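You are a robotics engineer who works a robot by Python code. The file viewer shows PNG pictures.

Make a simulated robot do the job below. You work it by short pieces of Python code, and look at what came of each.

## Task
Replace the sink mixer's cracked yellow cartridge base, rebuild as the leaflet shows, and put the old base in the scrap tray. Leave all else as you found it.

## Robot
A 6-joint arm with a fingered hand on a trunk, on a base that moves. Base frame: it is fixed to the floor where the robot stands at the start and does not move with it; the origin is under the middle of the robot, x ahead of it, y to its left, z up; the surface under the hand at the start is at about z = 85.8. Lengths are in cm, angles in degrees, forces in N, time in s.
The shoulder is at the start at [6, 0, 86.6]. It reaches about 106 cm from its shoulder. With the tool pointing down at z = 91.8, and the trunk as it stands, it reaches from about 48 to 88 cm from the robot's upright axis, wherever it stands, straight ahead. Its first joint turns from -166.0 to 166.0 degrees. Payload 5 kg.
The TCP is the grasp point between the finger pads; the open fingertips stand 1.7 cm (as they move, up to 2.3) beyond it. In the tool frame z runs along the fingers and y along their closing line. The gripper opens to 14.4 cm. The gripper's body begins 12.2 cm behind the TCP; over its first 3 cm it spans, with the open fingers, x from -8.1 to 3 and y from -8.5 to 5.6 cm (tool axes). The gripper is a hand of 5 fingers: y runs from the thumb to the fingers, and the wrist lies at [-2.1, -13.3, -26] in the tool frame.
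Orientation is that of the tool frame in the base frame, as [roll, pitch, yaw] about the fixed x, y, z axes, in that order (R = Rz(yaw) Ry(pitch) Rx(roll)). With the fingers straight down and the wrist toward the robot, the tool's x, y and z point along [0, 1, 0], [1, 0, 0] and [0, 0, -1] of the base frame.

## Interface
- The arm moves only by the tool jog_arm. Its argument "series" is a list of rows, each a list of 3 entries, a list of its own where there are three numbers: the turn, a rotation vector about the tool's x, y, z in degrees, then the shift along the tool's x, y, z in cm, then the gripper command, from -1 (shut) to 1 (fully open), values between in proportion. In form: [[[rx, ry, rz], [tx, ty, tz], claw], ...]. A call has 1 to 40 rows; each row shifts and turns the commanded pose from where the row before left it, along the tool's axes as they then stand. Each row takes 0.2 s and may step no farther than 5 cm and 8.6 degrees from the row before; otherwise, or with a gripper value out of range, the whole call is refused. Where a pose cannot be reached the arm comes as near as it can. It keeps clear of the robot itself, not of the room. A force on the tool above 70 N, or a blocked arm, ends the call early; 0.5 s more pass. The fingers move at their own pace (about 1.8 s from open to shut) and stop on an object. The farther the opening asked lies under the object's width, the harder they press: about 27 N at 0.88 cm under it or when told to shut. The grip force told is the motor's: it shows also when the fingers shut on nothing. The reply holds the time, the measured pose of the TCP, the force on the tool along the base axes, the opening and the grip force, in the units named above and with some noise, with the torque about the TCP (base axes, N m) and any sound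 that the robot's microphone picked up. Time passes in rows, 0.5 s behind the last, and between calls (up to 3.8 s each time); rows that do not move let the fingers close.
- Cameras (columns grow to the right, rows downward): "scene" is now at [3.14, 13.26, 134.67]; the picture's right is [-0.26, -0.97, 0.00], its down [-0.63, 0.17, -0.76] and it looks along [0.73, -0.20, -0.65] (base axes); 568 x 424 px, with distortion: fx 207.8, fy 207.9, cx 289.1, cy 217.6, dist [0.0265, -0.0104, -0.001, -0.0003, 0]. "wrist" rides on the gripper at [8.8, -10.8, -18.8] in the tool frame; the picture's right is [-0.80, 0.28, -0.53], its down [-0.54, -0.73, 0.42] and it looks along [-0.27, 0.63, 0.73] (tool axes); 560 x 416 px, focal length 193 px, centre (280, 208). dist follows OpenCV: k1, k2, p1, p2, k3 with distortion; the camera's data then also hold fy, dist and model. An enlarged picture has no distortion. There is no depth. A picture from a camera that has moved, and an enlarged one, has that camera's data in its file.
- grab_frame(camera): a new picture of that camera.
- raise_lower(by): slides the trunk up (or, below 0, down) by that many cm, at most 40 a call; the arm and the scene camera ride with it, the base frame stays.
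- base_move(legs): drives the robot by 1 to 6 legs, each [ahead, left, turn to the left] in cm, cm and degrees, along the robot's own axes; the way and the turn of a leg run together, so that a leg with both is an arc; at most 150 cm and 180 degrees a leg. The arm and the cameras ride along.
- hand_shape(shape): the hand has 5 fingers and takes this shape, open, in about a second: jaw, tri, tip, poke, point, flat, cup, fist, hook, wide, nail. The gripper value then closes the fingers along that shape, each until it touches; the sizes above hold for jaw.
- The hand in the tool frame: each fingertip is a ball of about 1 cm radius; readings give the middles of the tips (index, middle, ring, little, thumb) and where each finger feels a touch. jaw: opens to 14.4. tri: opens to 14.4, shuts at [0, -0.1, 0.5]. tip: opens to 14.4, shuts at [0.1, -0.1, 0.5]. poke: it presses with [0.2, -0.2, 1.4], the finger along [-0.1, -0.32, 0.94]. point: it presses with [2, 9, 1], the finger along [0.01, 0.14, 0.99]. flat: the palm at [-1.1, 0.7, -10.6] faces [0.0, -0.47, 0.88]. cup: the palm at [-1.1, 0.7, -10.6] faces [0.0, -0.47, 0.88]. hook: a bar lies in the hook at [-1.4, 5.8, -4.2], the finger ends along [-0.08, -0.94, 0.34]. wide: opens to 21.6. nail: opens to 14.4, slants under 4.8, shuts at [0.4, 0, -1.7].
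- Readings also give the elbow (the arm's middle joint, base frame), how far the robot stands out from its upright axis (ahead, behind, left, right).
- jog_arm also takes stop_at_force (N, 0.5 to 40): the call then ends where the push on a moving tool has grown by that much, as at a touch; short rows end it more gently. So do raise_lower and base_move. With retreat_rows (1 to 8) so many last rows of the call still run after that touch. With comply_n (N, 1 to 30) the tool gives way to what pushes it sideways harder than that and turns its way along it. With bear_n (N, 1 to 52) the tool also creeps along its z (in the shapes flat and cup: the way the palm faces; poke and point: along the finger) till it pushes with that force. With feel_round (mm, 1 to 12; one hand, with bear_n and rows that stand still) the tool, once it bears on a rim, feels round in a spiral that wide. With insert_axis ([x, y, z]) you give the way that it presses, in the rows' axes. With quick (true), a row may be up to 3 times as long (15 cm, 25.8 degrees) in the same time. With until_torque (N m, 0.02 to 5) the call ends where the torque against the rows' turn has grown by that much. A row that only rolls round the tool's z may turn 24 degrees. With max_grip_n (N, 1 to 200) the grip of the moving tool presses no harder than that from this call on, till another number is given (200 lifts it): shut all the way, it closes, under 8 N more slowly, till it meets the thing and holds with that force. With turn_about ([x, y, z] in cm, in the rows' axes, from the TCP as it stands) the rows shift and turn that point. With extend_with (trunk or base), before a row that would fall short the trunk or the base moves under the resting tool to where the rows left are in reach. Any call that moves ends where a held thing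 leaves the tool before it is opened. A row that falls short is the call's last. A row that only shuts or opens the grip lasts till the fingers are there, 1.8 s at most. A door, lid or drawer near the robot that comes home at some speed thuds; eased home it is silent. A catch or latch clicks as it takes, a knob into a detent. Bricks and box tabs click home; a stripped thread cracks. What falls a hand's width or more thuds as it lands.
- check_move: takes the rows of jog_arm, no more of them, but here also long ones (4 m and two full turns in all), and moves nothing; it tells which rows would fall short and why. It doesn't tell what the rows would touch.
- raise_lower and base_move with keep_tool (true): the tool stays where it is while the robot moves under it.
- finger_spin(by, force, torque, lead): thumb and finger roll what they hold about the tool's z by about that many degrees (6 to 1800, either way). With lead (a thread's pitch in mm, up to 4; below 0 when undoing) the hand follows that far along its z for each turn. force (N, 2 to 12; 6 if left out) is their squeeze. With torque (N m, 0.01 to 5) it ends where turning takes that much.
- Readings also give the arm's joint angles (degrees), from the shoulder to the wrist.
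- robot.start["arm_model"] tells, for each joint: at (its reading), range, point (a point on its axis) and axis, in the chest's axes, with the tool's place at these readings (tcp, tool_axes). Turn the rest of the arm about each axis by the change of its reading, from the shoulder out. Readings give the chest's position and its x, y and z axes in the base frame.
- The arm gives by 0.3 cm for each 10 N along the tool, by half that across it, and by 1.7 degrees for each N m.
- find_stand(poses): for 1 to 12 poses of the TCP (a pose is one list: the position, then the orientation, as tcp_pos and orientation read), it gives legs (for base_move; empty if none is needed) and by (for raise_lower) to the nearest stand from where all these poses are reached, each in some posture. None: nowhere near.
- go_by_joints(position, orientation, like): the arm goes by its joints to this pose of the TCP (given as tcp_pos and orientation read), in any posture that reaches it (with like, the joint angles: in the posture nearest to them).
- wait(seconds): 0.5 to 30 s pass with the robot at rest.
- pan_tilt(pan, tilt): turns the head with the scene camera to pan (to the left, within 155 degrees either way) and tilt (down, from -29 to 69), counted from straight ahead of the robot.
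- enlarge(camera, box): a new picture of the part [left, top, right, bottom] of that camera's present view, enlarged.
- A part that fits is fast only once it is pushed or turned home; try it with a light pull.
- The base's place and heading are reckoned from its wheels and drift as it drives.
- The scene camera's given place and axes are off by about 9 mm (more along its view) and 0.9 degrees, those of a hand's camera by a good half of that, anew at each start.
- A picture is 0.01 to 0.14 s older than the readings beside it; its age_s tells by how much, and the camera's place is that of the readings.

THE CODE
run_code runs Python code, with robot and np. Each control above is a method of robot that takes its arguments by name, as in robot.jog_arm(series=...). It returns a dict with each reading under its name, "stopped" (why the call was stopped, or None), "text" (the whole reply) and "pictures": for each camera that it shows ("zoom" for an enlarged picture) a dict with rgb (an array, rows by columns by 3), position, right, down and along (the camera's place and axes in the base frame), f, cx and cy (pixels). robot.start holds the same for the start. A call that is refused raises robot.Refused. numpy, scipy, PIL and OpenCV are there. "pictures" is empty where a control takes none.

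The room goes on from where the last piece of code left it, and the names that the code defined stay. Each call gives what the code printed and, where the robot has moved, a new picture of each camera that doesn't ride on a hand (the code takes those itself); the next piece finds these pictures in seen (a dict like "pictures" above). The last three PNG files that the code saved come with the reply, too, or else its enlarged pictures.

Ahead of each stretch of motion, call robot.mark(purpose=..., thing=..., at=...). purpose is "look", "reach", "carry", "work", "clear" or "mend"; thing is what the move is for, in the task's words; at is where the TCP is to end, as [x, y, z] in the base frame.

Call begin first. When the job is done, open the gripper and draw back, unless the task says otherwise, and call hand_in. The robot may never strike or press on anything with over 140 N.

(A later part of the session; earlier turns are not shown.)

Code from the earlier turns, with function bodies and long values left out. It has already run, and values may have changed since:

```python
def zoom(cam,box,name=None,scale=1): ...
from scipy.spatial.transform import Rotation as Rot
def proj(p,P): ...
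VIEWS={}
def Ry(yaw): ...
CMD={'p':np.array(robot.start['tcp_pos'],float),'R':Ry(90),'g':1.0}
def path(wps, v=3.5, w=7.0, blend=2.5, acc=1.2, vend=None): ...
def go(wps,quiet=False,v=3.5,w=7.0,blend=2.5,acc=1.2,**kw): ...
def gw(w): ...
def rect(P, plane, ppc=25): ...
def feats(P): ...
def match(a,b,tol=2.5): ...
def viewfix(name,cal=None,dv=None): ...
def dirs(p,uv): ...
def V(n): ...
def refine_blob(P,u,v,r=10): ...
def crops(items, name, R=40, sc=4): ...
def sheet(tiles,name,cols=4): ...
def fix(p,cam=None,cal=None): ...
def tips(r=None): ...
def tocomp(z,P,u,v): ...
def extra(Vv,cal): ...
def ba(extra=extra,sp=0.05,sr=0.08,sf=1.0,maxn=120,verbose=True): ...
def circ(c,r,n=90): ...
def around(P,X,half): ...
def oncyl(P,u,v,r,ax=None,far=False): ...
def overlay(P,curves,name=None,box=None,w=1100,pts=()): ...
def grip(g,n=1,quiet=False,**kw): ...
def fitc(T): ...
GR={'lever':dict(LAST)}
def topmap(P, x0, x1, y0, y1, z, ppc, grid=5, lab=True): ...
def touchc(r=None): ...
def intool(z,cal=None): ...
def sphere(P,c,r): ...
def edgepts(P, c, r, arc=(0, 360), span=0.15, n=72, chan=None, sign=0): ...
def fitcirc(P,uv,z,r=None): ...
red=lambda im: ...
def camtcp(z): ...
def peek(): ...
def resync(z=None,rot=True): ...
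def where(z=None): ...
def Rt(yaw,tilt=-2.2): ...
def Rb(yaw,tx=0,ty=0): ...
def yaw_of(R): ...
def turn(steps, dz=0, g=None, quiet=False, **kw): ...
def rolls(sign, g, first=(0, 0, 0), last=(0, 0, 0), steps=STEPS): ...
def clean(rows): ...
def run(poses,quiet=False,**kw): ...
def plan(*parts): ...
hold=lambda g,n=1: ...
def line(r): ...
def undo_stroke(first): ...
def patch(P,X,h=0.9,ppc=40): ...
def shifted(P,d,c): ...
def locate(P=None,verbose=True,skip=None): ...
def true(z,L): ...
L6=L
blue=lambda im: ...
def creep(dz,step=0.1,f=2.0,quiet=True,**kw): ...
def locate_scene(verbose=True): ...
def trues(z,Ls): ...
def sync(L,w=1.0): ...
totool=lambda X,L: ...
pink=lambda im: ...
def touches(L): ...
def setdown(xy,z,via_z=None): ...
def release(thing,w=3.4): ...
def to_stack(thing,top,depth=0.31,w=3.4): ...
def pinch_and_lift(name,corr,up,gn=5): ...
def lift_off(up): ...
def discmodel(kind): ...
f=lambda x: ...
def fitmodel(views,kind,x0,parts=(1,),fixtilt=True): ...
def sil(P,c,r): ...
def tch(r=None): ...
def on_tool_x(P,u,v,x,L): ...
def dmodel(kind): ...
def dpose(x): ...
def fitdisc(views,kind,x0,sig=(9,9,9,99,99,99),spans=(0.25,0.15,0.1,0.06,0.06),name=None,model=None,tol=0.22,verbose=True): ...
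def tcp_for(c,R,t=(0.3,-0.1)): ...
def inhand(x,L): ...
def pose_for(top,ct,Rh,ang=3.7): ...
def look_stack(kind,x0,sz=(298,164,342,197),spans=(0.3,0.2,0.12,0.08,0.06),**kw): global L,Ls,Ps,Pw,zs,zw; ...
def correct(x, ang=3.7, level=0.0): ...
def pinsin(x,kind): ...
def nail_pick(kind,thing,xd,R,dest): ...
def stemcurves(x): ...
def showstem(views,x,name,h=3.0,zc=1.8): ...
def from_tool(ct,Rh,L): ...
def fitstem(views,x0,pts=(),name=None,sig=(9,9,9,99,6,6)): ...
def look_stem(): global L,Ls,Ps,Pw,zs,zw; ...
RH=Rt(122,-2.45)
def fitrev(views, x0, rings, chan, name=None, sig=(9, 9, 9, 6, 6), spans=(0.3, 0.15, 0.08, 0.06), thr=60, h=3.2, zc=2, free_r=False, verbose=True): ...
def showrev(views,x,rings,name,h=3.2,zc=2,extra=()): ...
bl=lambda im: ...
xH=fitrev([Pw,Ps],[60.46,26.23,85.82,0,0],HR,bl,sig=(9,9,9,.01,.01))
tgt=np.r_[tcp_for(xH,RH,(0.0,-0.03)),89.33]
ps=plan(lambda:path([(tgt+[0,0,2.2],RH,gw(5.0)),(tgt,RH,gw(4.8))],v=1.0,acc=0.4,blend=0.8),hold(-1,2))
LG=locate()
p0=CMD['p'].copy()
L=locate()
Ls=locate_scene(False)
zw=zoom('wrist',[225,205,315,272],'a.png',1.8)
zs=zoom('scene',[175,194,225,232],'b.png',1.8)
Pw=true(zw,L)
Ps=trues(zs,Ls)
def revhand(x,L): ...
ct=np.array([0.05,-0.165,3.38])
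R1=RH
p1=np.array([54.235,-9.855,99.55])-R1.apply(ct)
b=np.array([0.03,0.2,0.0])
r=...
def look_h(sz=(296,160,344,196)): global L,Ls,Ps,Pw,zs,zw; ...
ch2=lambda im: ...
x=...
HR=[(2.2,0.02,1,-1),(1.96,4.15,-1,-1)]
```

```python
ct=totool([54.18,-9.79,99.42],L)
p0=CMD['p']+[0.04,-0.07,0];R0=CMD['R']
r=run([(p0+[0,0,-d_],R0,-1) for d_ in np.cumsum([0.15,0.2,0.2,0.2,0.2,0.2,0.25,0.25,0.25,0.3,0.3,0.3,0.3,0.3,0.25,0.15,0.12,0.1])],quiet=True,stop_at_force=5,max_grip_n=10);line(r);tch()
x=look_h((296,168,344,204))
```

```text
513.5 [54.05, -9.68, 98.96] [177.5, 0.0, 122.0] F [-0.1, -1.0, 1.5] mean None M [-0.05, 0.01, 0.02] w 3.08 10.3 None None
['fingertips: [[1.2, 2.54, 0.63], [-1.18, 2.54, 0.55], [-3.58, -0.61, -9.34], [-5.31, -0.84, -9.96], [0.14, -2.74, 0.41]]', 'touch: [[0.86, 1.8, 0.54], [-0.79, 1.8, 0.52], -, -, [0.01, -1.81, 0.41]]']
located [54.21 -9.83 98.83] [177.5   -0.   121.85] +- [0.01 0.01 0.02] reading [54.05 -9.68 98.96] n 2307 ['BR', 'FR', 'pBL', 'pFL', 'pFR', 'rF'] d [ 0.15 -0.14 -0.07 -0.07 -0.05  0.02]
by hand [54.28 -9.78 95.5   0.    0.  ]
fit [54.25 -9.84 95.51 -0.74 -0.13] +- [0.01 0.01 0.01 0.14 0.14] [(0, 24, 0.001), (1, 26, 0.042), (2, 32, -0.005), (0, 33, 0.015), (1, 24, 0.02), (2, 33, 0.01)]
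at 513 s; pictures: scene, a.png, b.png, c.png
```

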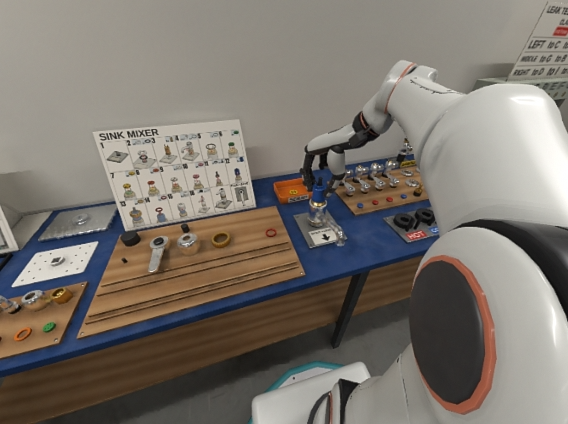

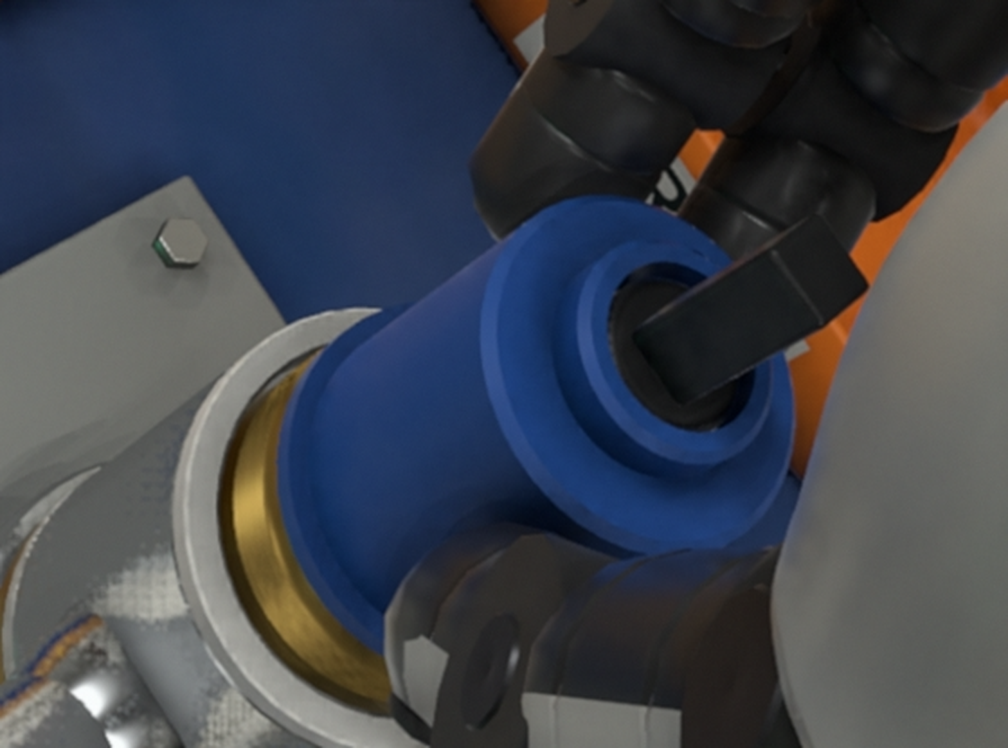

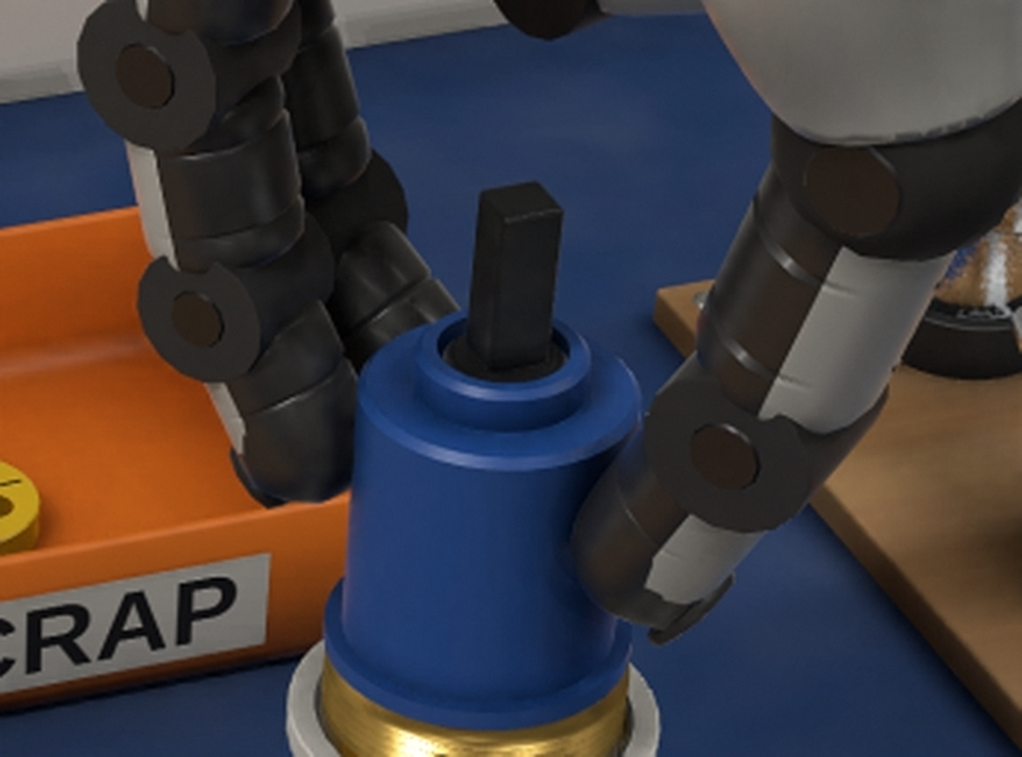

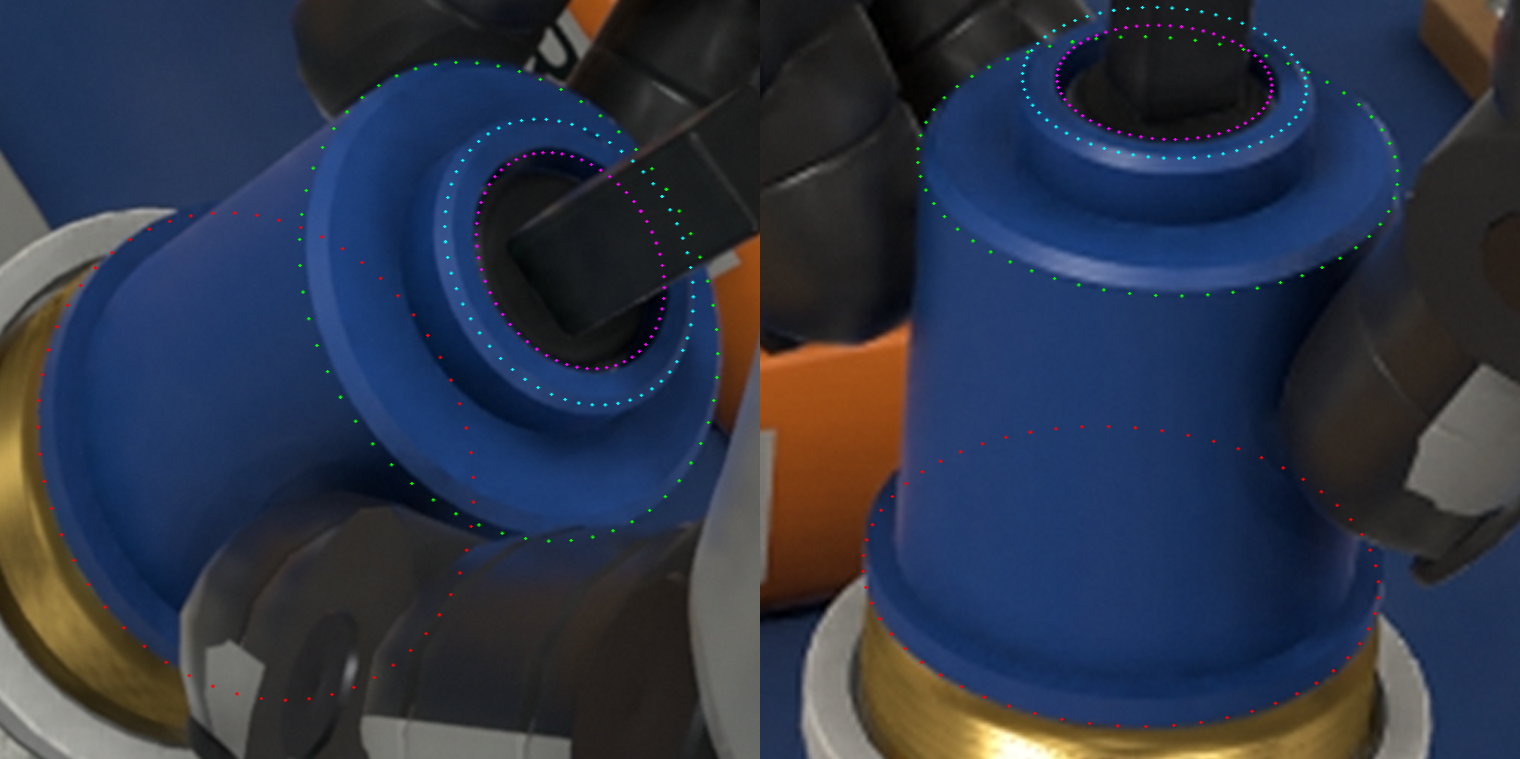

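```python
r=creep(-0.3,0.075,3.5,max_grip_n=10)
robot.mark(purpose='clear',thing='blue housing',at=[54.2,-9.85,105])
r=grip(gw(5.2),1,quiet=True);line(r)
x=look_h((296,168,344,204))
P6=true(VIEWS['w6'],L6);u=proj(P6,[54.24,-9.85,97.5])[0]
x6=fitrev([P6],[54.24,-9.85,95.4,0,0],HR+[(0.88,4.88,1,0)],ch2,thr=25,spans=(0.12,0.08,0.06),sig=(.05,.05,9,.01,.01),name='a.png')
```

```text
STOPPED: stopped in row 4: the force on the tool changed by as much as was asked; the commanded pose now lies on the row's line, as far along as the tool got
514.9 [54.13, -9.85, 98.75] [177.4, 0.0, 121.9] F [-0.8, -0.4, 1.9] mean None M [-0.02, 0.02, 0.0] w 3.15 10.2 None stopped in row 4: the force on the tool changed by as much as was asked; the commanded pose now lies on the row's line, as far along as the tool got
516.6 [54.17, -9.82, 98.74] [177.4, 0.0, 121.9] F [-0.3, -0.4, 0.3] mean [-0.55, -0.06, 0.86] M [0.0, -0.03, 0.01] w 5.19 0.2 None None
located [54.28 -9.82 98.65] [177.43  -0.   121.85] +- [0.01 0.01 0.02] reading [54.17 -9.82 98.74] n 2333 ['BR', 'FR', 'pBL', 'pFL', 'pFR', 'rF'] d [ 0.24  0.07 -0.15 -0.03 -0.   -0.08]
by hand [54.35 -9.76 95.33  0.    0.  ]
fit [54.28 -9.8  95.41 -0.08 -0.41] +- [0.01 0.01 0.01 0.15 0.13] [(0, 27, -0.0), (1, 28, 0.038), (2, 32, -0.006), (0, 33, 0.013), (1, 26, 0.016), (2, 33, 0.006)]
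fit [54.24 -9.88 95.17  0.    0.  ] +- [0.01 0.01 0.03 0.   0.  ] [(0, 33, 0.006), (1, 25, -0.011), (2, 33, -0.081)]
at 517 s; pictures: scene, b.png, c.png, a.png
```

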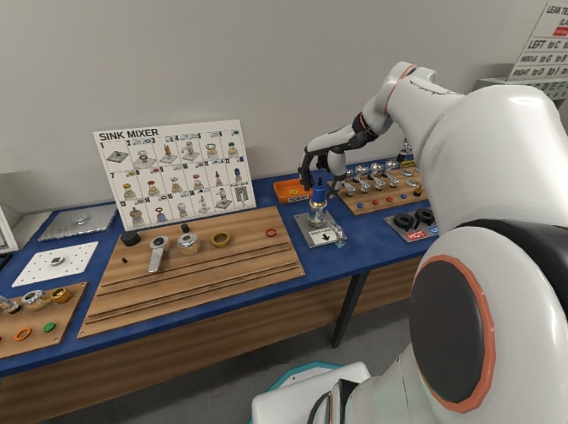

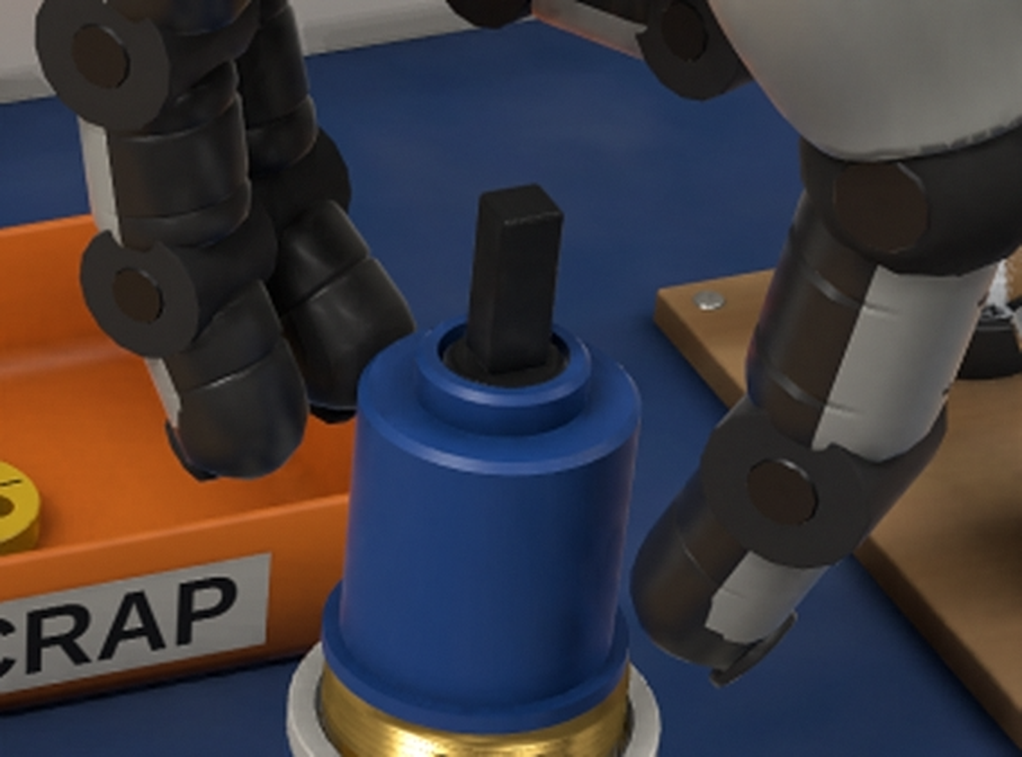

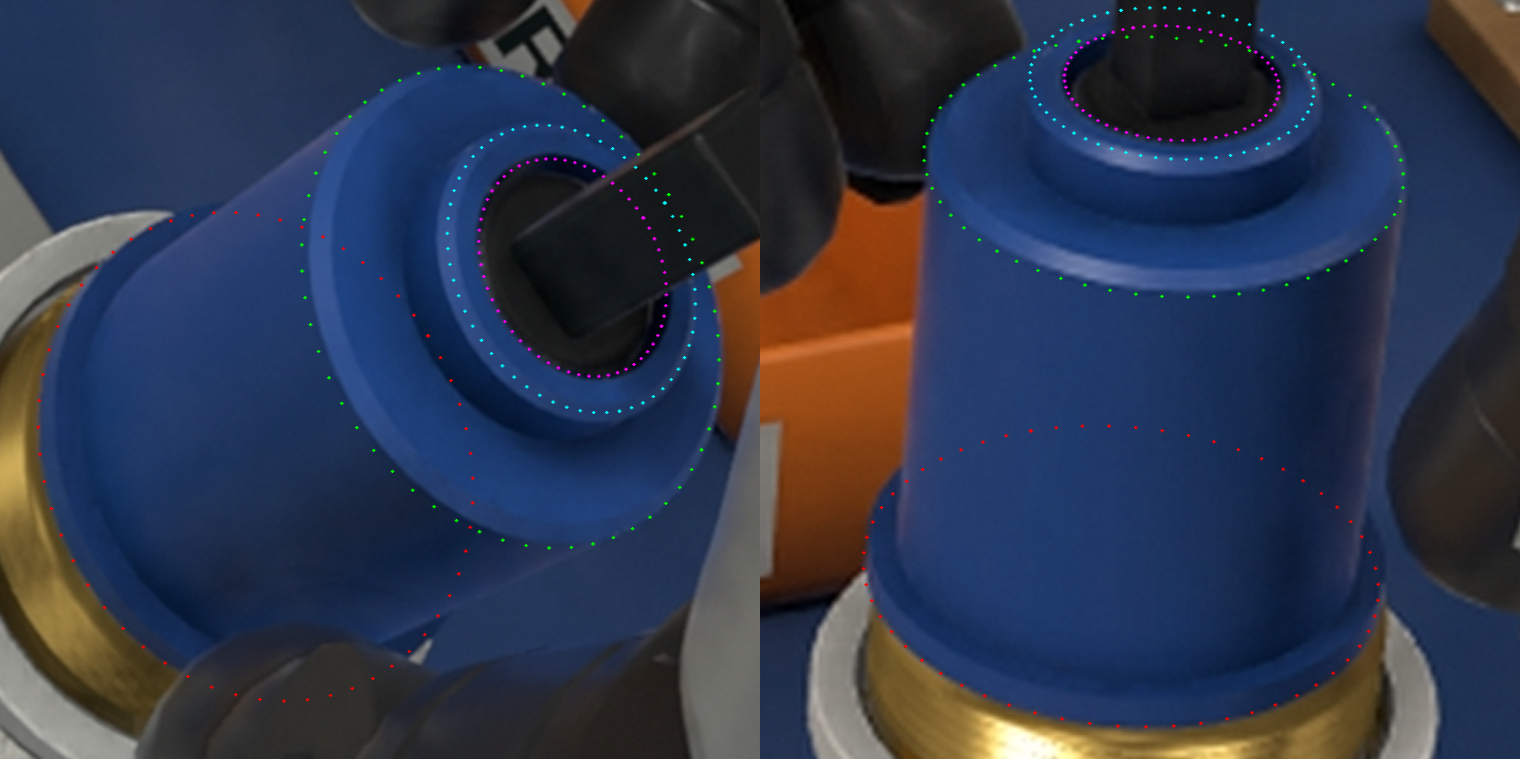

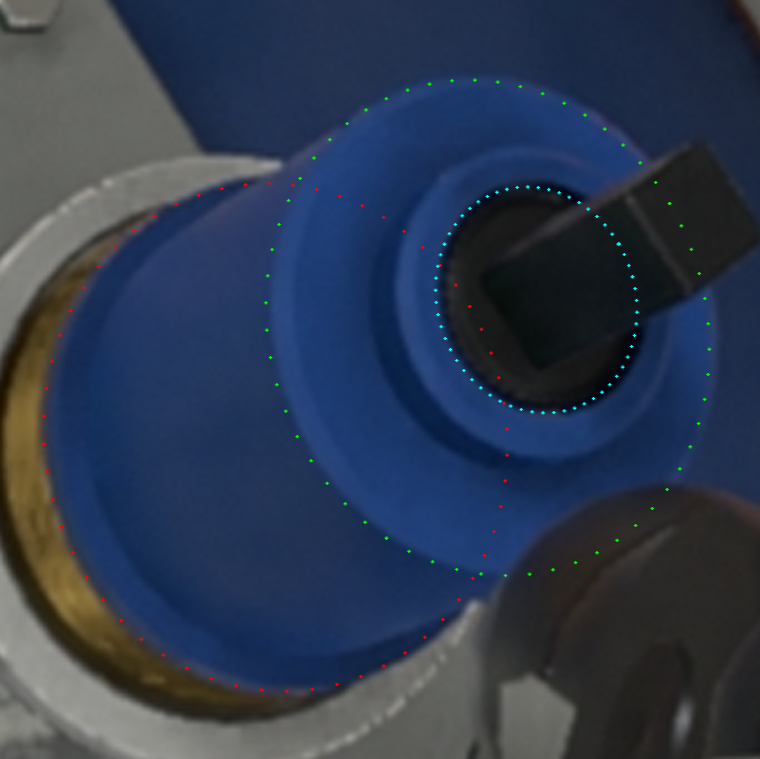

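```python
CMD['p']=L['p'].copy();p0=CMD['p'].copy();RN=Ry(118)
robot.mark(purpose='reach',thing='brass nut',at=[53.55,20.9,87.6])
r=go([((p0[0],p0[1],105.3),None,gw(6)),((54,8,102),RN,gw(6.8)),((53.55,20.65,96),RN,None),((53.55,20.65,90.8),RN,gw(6.6))],quiet=True,v=2.8,acc=0.6,blend=1.8);line(r)
L=locate();Ls=locate_scene(False)
zw=zoom('wrist',[210,205,320,287],'a.png',1.8)
zs=zoom('scene',[195,212,255,257],'b.png',1.8);Pw=true(zw,L);Ps=trues(zs,Ls)
NR=[(2.7,0.03,1,0),(2.66,1.75,-1,0),(2.05,1.75,0,0)]
showrev([Pw,Ps],[53.55,20.85,85.82,0,0],NR,'c.png',h=3.6,zc=0.9)
```

```text
521.3 [53.51, 20.84, 91.05] [179.8, -0.1, 118.0] F [0.1, 0.0, -0.3] mean None M [0.01, 0.02, -0.01] w 6.57 0.1 None None
located [53.53 20.79 90.93] [-179.95   -0.18  117.93] +- [0.02 0.03 0.03] reading [53.51 20.84 91.05] n 1506 ['BR'] d [ 0.03  0.13 -0.15 -0.02  0.08  0.05]
at 521 s; pictures: scene, a.png, b.png, c.png
```

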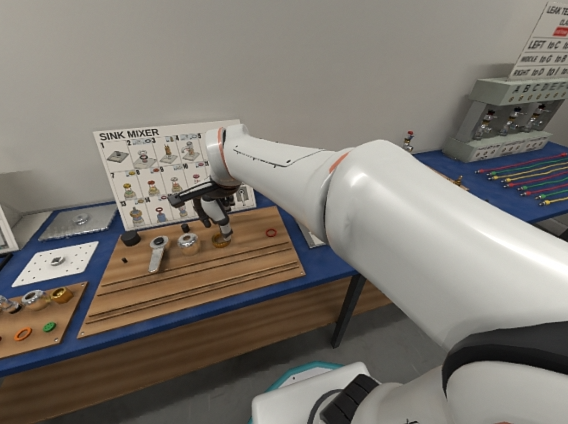

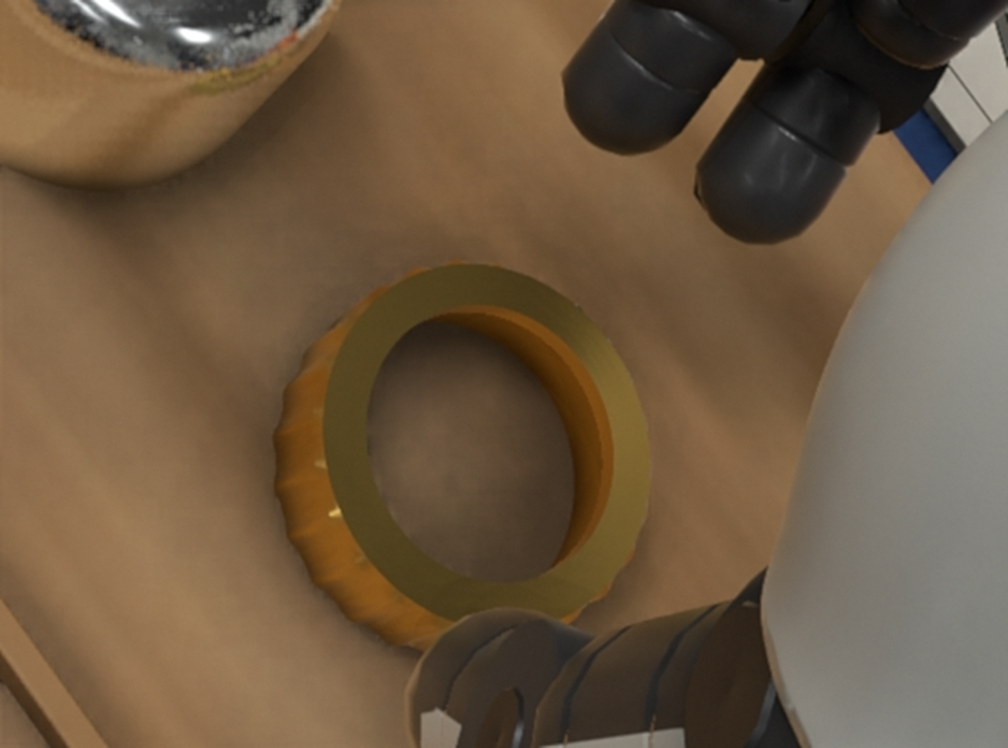

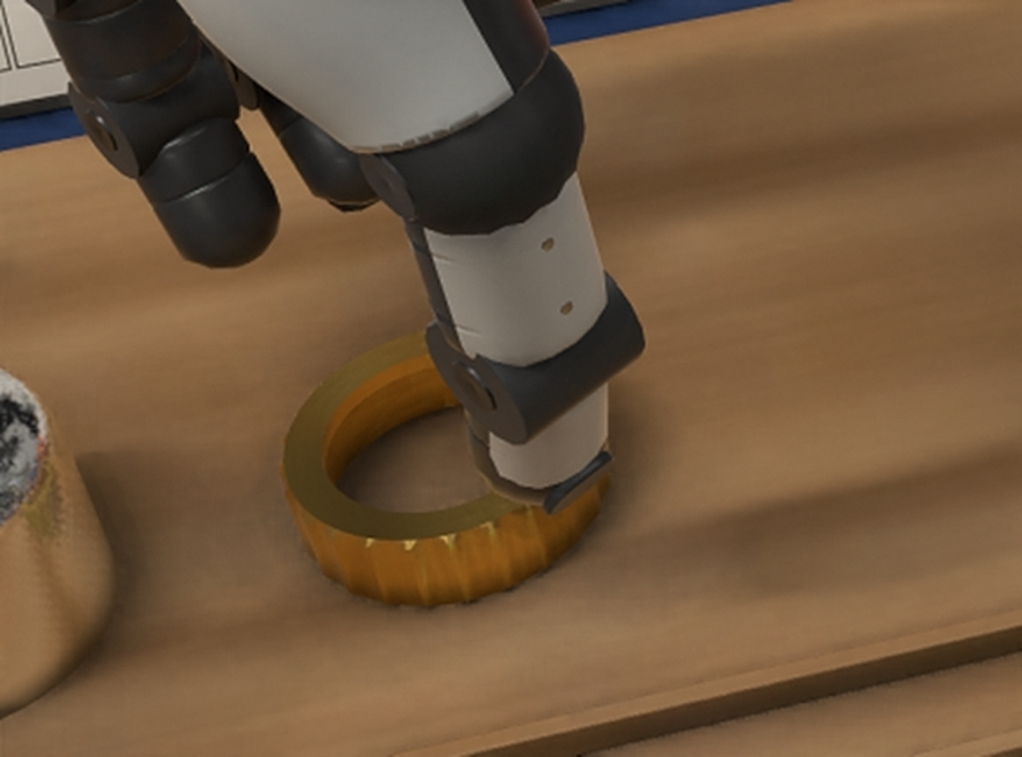

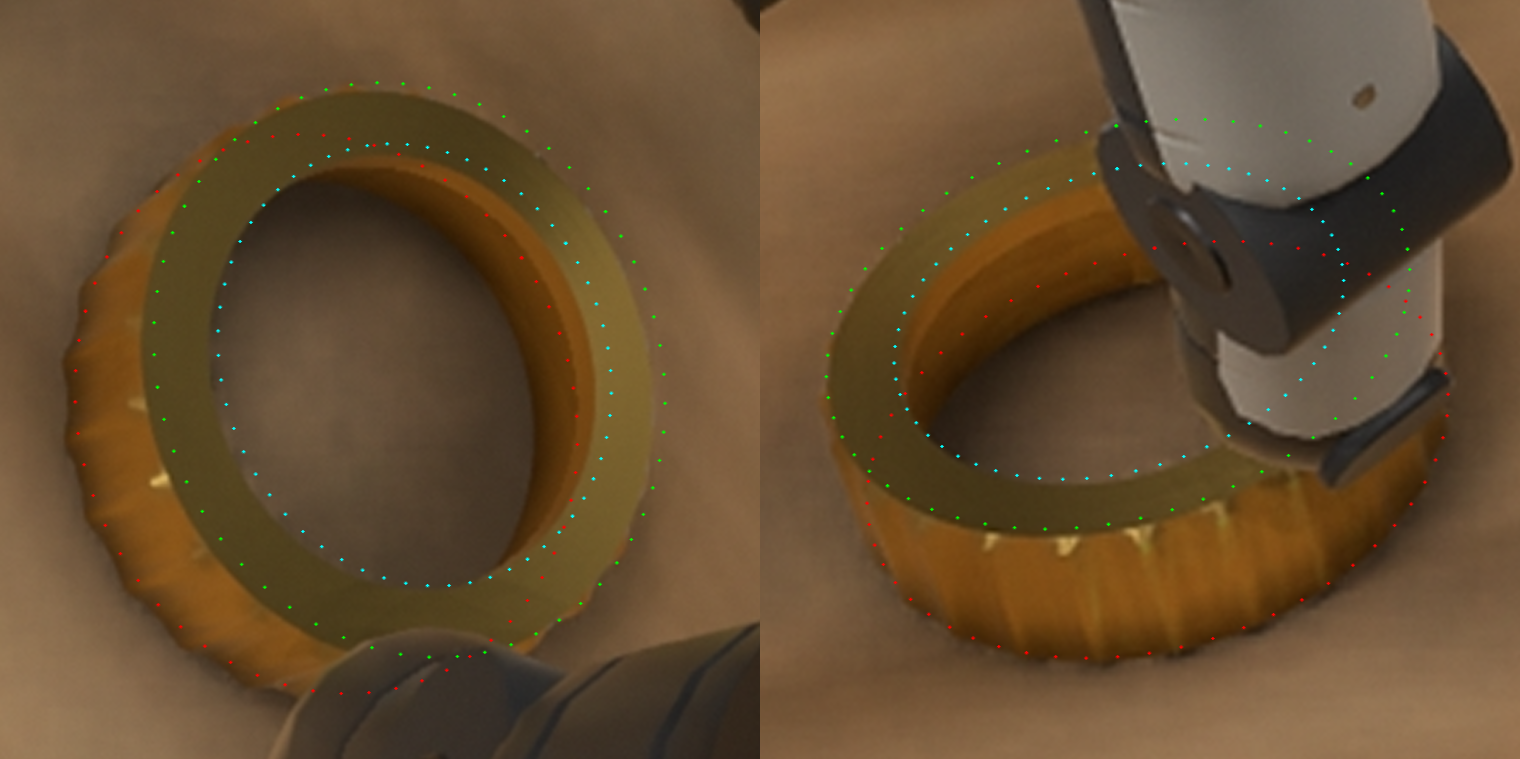

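```python
ol=lambda im:100*(im[...,1]-0.5*im[...,0]-0.5*im[...,2])/(im.sum(-1)+20)
NR=[(2.67,0,0,-1),(2.01,0,0,1)]
xN=fitrev([Pw,Ps],[53.45,20.92,87.52,0,0],NR,ol,'c.png',thr=20,h=3.6,zc=-0.8,sig=(9,9,9,.01,.01))
tgt=np.r_[tcp_for(xN,RN,(0.0,-0.05)),87.68];print(tgt)
CMD['p']=CMD['p']+0.7*(L['p']-CMD['p'])
if np.linalg.norm(tgt[:2]-CMD['p'][:2])<0.5:
    ps=plan(lambda:path([(tgt+[0,0,2.0],RN,gw(6.4)),(tgt,RN,gw(6.2))],v=0.9,acc=0.35,blend=0.8),hold(-1,2))
    r=run(ps,quiet=True,max_grip_n=16);line(r);tch()
    LG=locate();CMD['p']=LG['p'].copy()
    robot.mark(purpose='carry',thing='brass nut',at=[54.24,-9.85,97.0])
    p0=CMD['p'].copy()
    r=run([(p0+[0,0,d_],RN,-1) for d_ in np.cumsum([0.4,0.9,1.0,0.7])],quiet=True,max_grip_n=16);line(r);tch()
    L=locate();Ls=locate_scene(False)
    zw=zoom('wrist',[225,200,315,267],'a.png',1.8)
    zs=zoom('scene',[195,207,255,252],'b.png',1.8);Pw=true(zw,L);Ps=trues(zs,Ls)
    x=fitrev([Pw,Ps],np.r_[L['p']+L['R'].apply(totool(xN[:3],LG)),0,0],NR,ol,'c.png',thr=20,h=3.6,zc=-0.8);ct,Rh=revhand(x,L)
```

```text
fit [53.44 20.85 87.52  0.    0.  ] +- [0.01 0.   0.02 0.   0.  ] [(0, 66, -0.023), (1, 72, -0.001), (0, 32, -0.028), (1, 35, -0.011)]
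[53.48 20.87 87.68]
524.4 [53.34, 20.83, 87.68] [179.8, -0.1, 118.0] F [0.6, 0.8, -0.6] mean [-0.09, -0.06, 0.02] M [0.02, -0.03, -0.02] w 4.66 16.0 None None
['fingertips: [[1.24, 3.29, 0.58], [-1.19, 3.15, 0.51], [-3.5, -0.91, -8.84], [-5.08, -0.89, -9.57], [0.01, -3.48, 0.45]]', 'touch: [[1.04, 2.53, 0.7], [-1.0, 2.48, 0.48], -, -, [0.14, -2.67, 0.4]]']
located [53.4  20.9  87.64] [179.99  -0.19 117.95] +- [0.02 0.02 0.02] reading [53.34 20.83 87.68] n 1490 ['BR', 'rB'] d [ 0.09  0.08 -0.07 -0.04  0.07  0.01]
525.6 [53.41, 20.91, 90.86] [179.9, -0.1, 117.9] F [0.6, 0.4, -0.6] mean None M [0.02, 0.03, -0.02] w 4.64 16.2 None None
['fingertips: [[1.24, 3.29, 0.58], [-1.19, 3.15, 0.51], [-3.6, -0.72, -9.39], [-5.19, -0.7, -10.03], [0.01, -3.48, 0.45]]', 'touch: [[1.14, 2.48, 0.6], [-0.97, 2.49, 0.56], -, -, [0.14, -2.69, 0.41]]']
located [53.4  21.03 90.67] [179.98  -0.19 117.94] +- [0.02 0.02 0.03] reading [53.41 20.91 90.86] n 1610 ['BR', 'rB'] d [ 0.06  0.01 -0.01 -0.02  0.08 -0.01]
fit [53.42 21.05 90.56  0.95  0.71] +- [0.01 0.   0.02 0.23 0.17] [(0, 58, -0.012), (1, 72, 0.005), (0, 34, -0.031), (1, 37, 0.009)]
in tool [0.01 0.02 0.11] [-0.02  0.   -1.  ]
at 526 s; pictures: scene, a.png, b.png, c.png
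```

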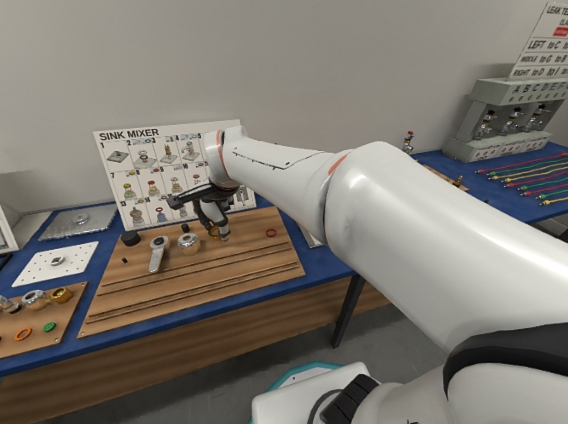

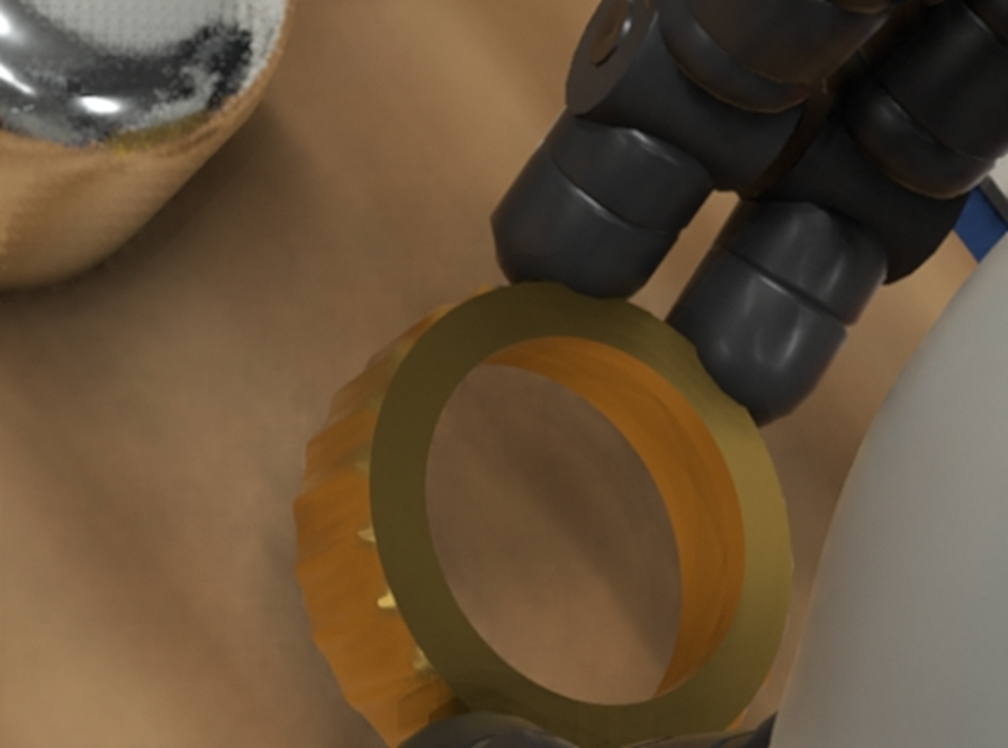

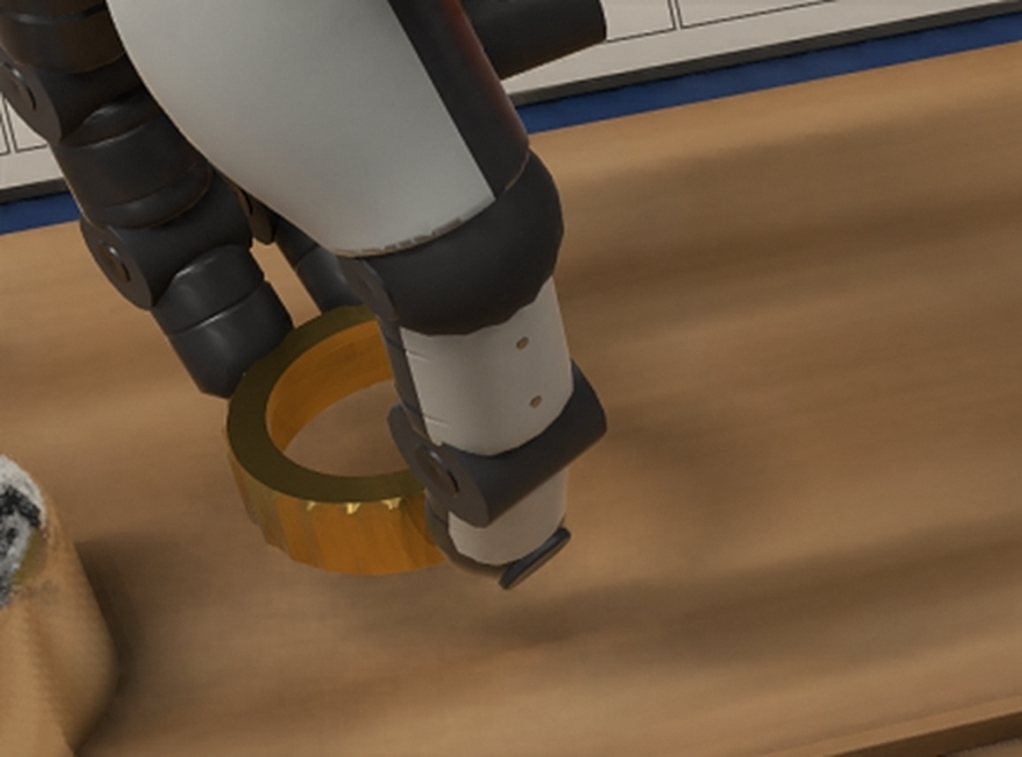

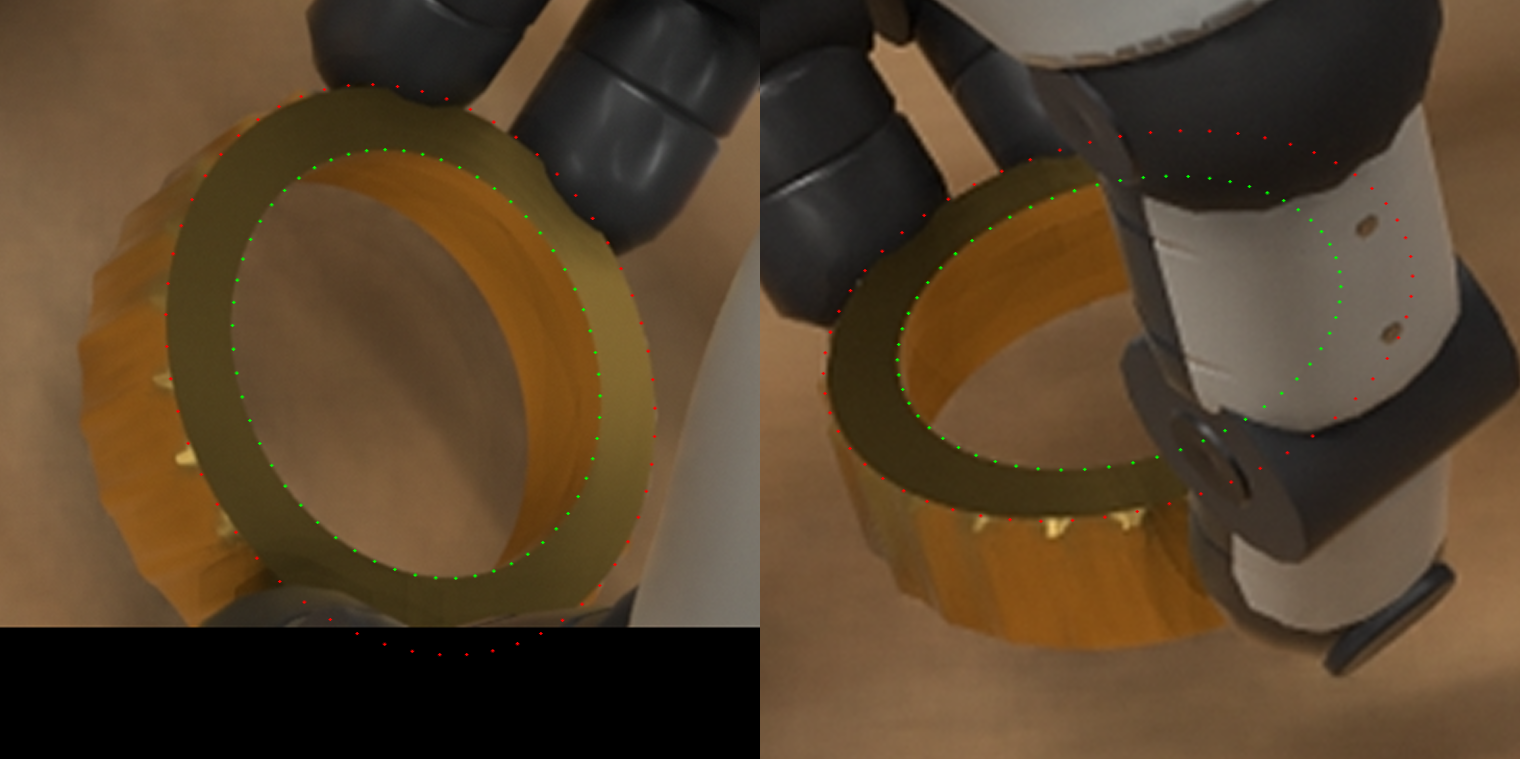

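```python
CMD['p']=L['p'].copy();R1=Ry(168);NR=[(2.65,0,0,-1),(2.01,0,0,1)]
p1=np.array([54.25,-9.83,101.8])-R1.apply(ct);print(p1)
b=np.array([0.05,0.15,0.05])
r=go([(CMD['p']+[0,-1.5,6],Ry(123),None),((54,-2,106.3),Ry(160),None),(p1+b+[0,0,4.2],R1,None),(p1+b,R1,None)],quiet=True,v=2.8,acc=0.55,blend=1.6,max_grip_n=16);line(r);tch()
def look_n(sz=(294,166,346,205),fit=True):
    global L,Ls,zw,zs,Pw,Ps
    L=locate();Ls=locate_scene(False)
    zw=zoom('wrist',[225,205,315,272],'a.png',1.8);zs=zoom('scene',list(sz),'b.png',1.8);Pw=true(zw,L);Ps=trues(zs,Ls)
    x0=np.r_[L['p']+L['R'].apply(ct),0,0];print('by hand',x0)
    if fit: return fitrev([Pw,Ps],x0,NR,ol,'c.png',thr=20,h=3.8,zc=-0.8,spans=(0.2,0.12,0.08,0.06))
x=look_n()
```

```text
[ 54.25  -9.85 101.91]
530.2 [54.27, -9.86, 102.0] [179.8, -0.1, 168.0] F [-0.5, 0.2, -1.0] mean None M [0.0, 0.01, -0.01] w 4.66 16.4 None None
['fingertips: [[1.24, 3.29, 0.58], [-1.19, 3.15, 0.51], [-3.6, -0.72, -9.39], [-5.19, -0.7, -10.03], [0.01, -3.48, 0.45]]', 'touch: [[1.09, 2.49, 0.5], [-0.99, 2.48, 0.52], -, -, [0.21, -2.69, 0.4]]']
located [ 54.3  -10.   101.99] [179.92  -0.13 167.92] +- [0.01 0.01 0.02] reading [ 54.27  -9.86 102.  ] n 396 ['FR', 'pBL', 'pBR', 'pFL', 'pFR', 'rF', 'rB', 'FL'] d [ 0.13  0.03  0.02  0.   -0.08 -0.02]
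by hand [ 54.3   -9.98 101.87   0.     0.  ]
fit [ 54.28  -9.98 101.87  -0.43   0.52] +- [0.01 0.   0.01 0.17 0.14] [(0, 48, -0.002), (1, 53, 0.001), (0, 45, -0.0), (1, 44, -0.014)]
at 530 s; pictures: scene, a.png, b.png, c.png
```

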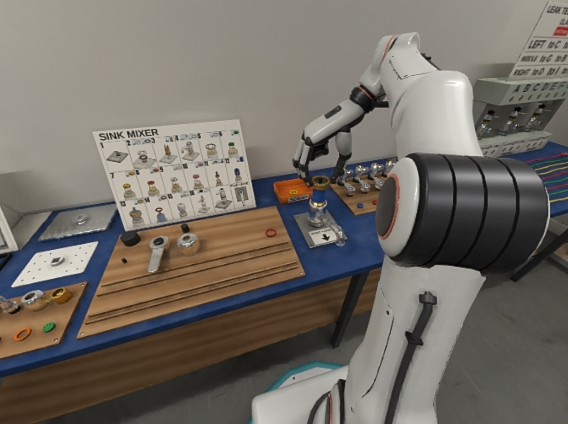

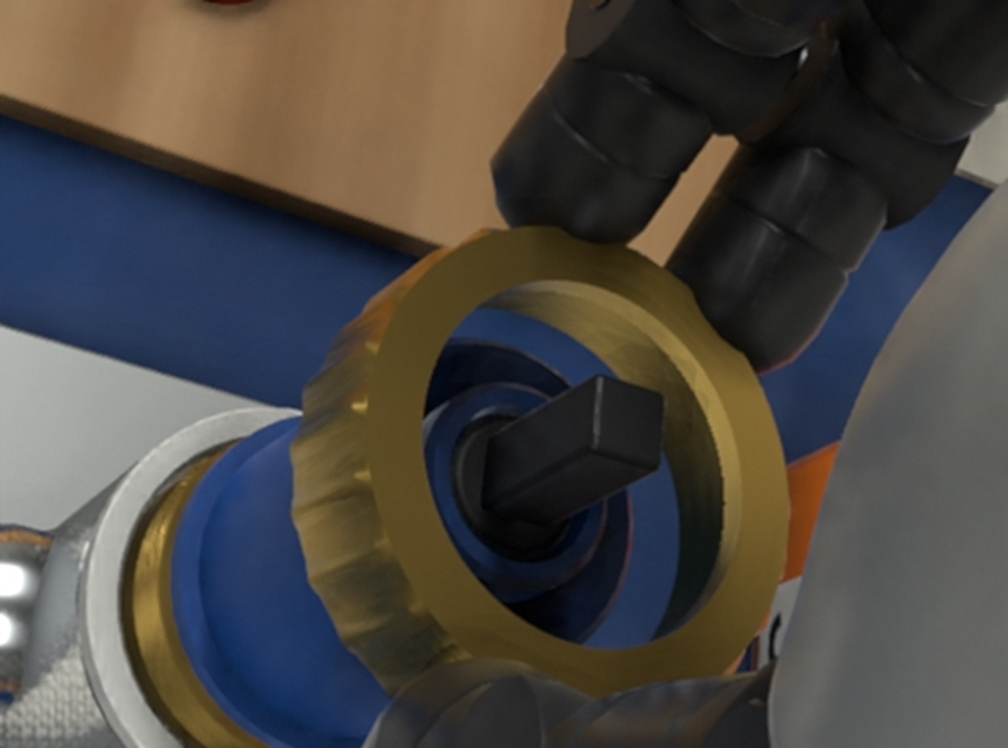

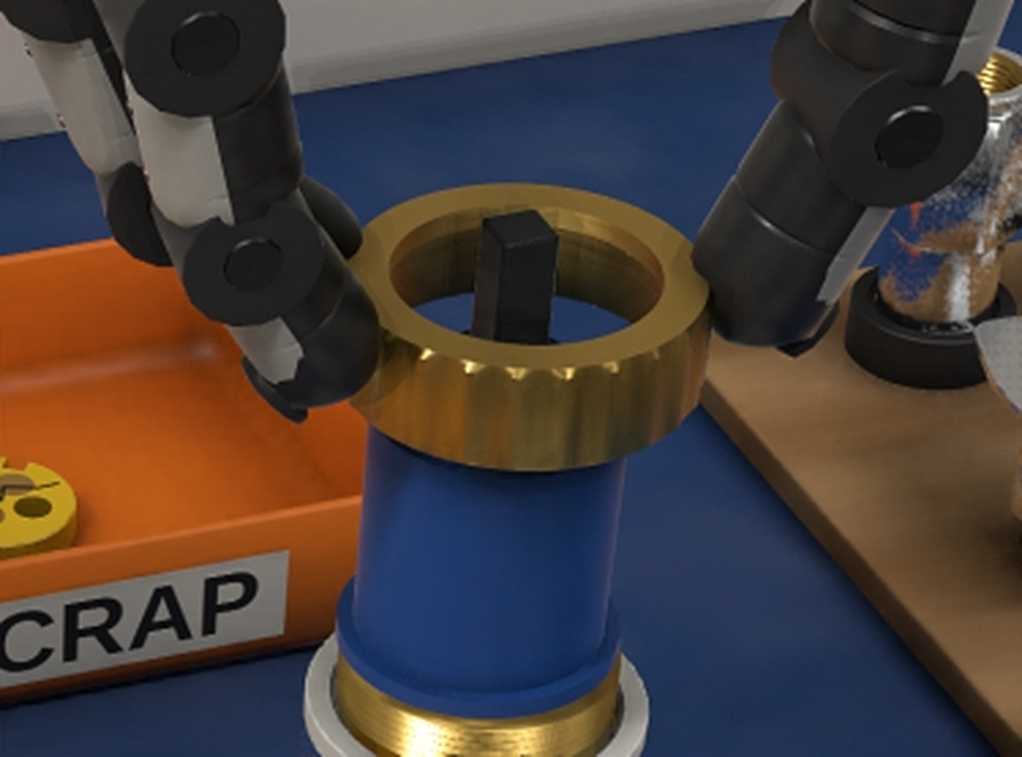

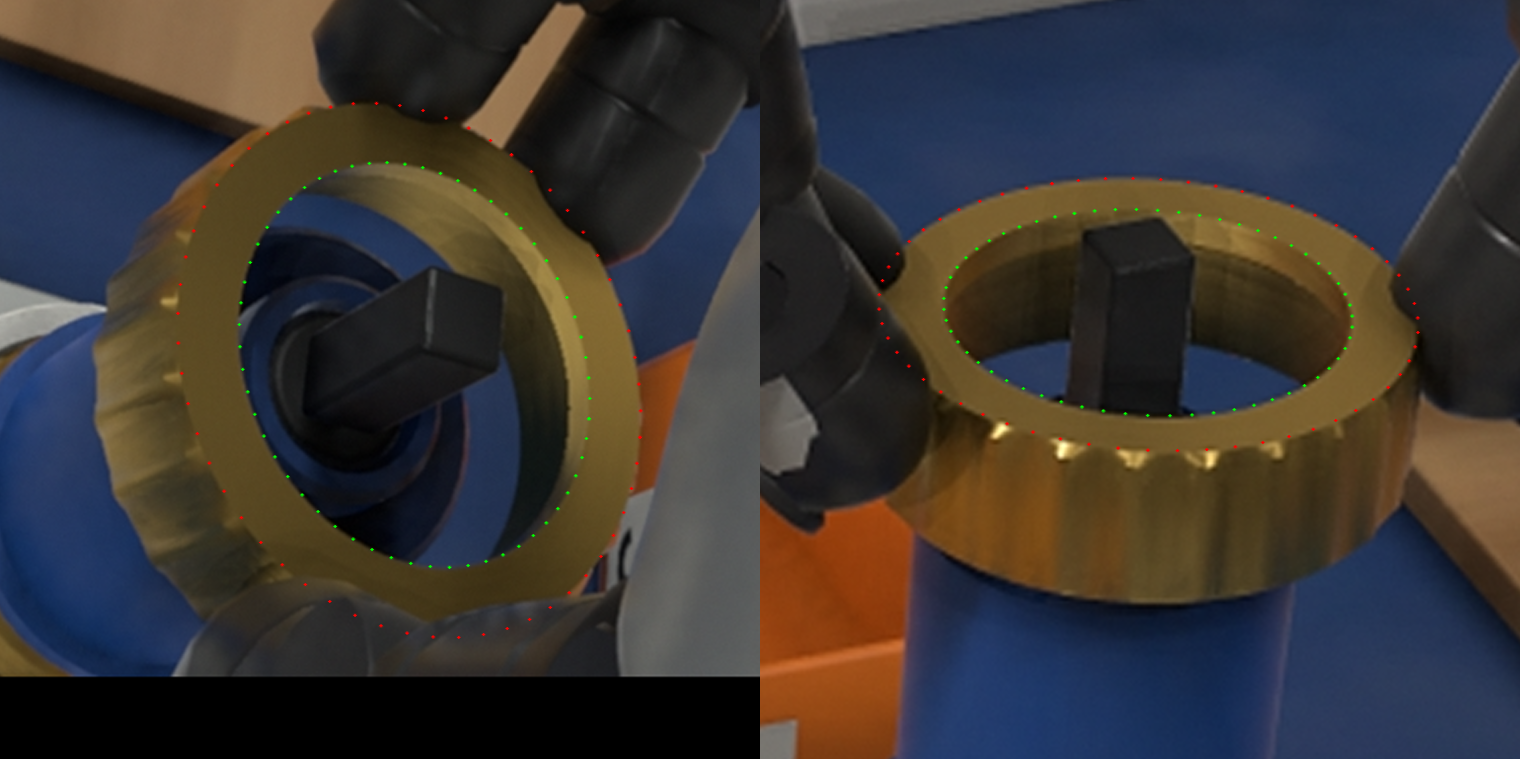

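```python
p0=CMD['p']+[-0.03,0.13,0];R0=CMD['R']
r=run([(p0+[0,0,-d_],R0,-1) for d_ in np.cumsum([0.2,0.35,0.45,0.45,0.35,0.25,0.2,0.25,0.35,0.4,0.4,0.35,0.25,0.2,0.15,0.12,0.1,0.1,0.1,0.1,0.1])],quiet=True,stop_at_force=4,max_grip_n=16);line(r);tch()
x=look_n()
```

```text
534.7 [54.3, -9.86, 96.73] [179.8, 0.0, 168.0] F [-0.7, 0.0, 2.5] mean None M [-0.04, 0.03, -0.02] w 4.66 16.5 None None
['fingertips: [[1.3, 3.18, 0.58], [-1.33, 3.05, 0.52], [-3.64, -0.58, -9.33], [-5.19, -0.7, -10.03], [0.01, -3.48, 0.45]]', 'touch: [[1.14, 2.52, 0.46], [-0.96, 2.35, 0.52], -, -, [0.08, -2.74, 0.35]]']
located [54.34 -9.84 96.78] [179.88  -0.09 167.9 ] +- [0.01 0.01 0.01] reading [54.3  -9.86 96.73] n 387 ['FR', 'pBR', 'pFL', 'pFR', 'rF', 'rB', 'FL'] d [ 0.09  0.01 -0.07 -0.07 -0.02  0.  ]
by hand [54.34 -9.82 96.66  0.    0.  ]
fit [54.2  -9.86 96.71  0.12  0.46] +- [0.01 0.01 0.01 0.25 0.23] [(0, 34, 0.001), (1, 47, -0.003), (0, 34, -0.008), (1, 46, -0.001)]
at 535 s; pictures: scene, a.png, b.png, c.png
```

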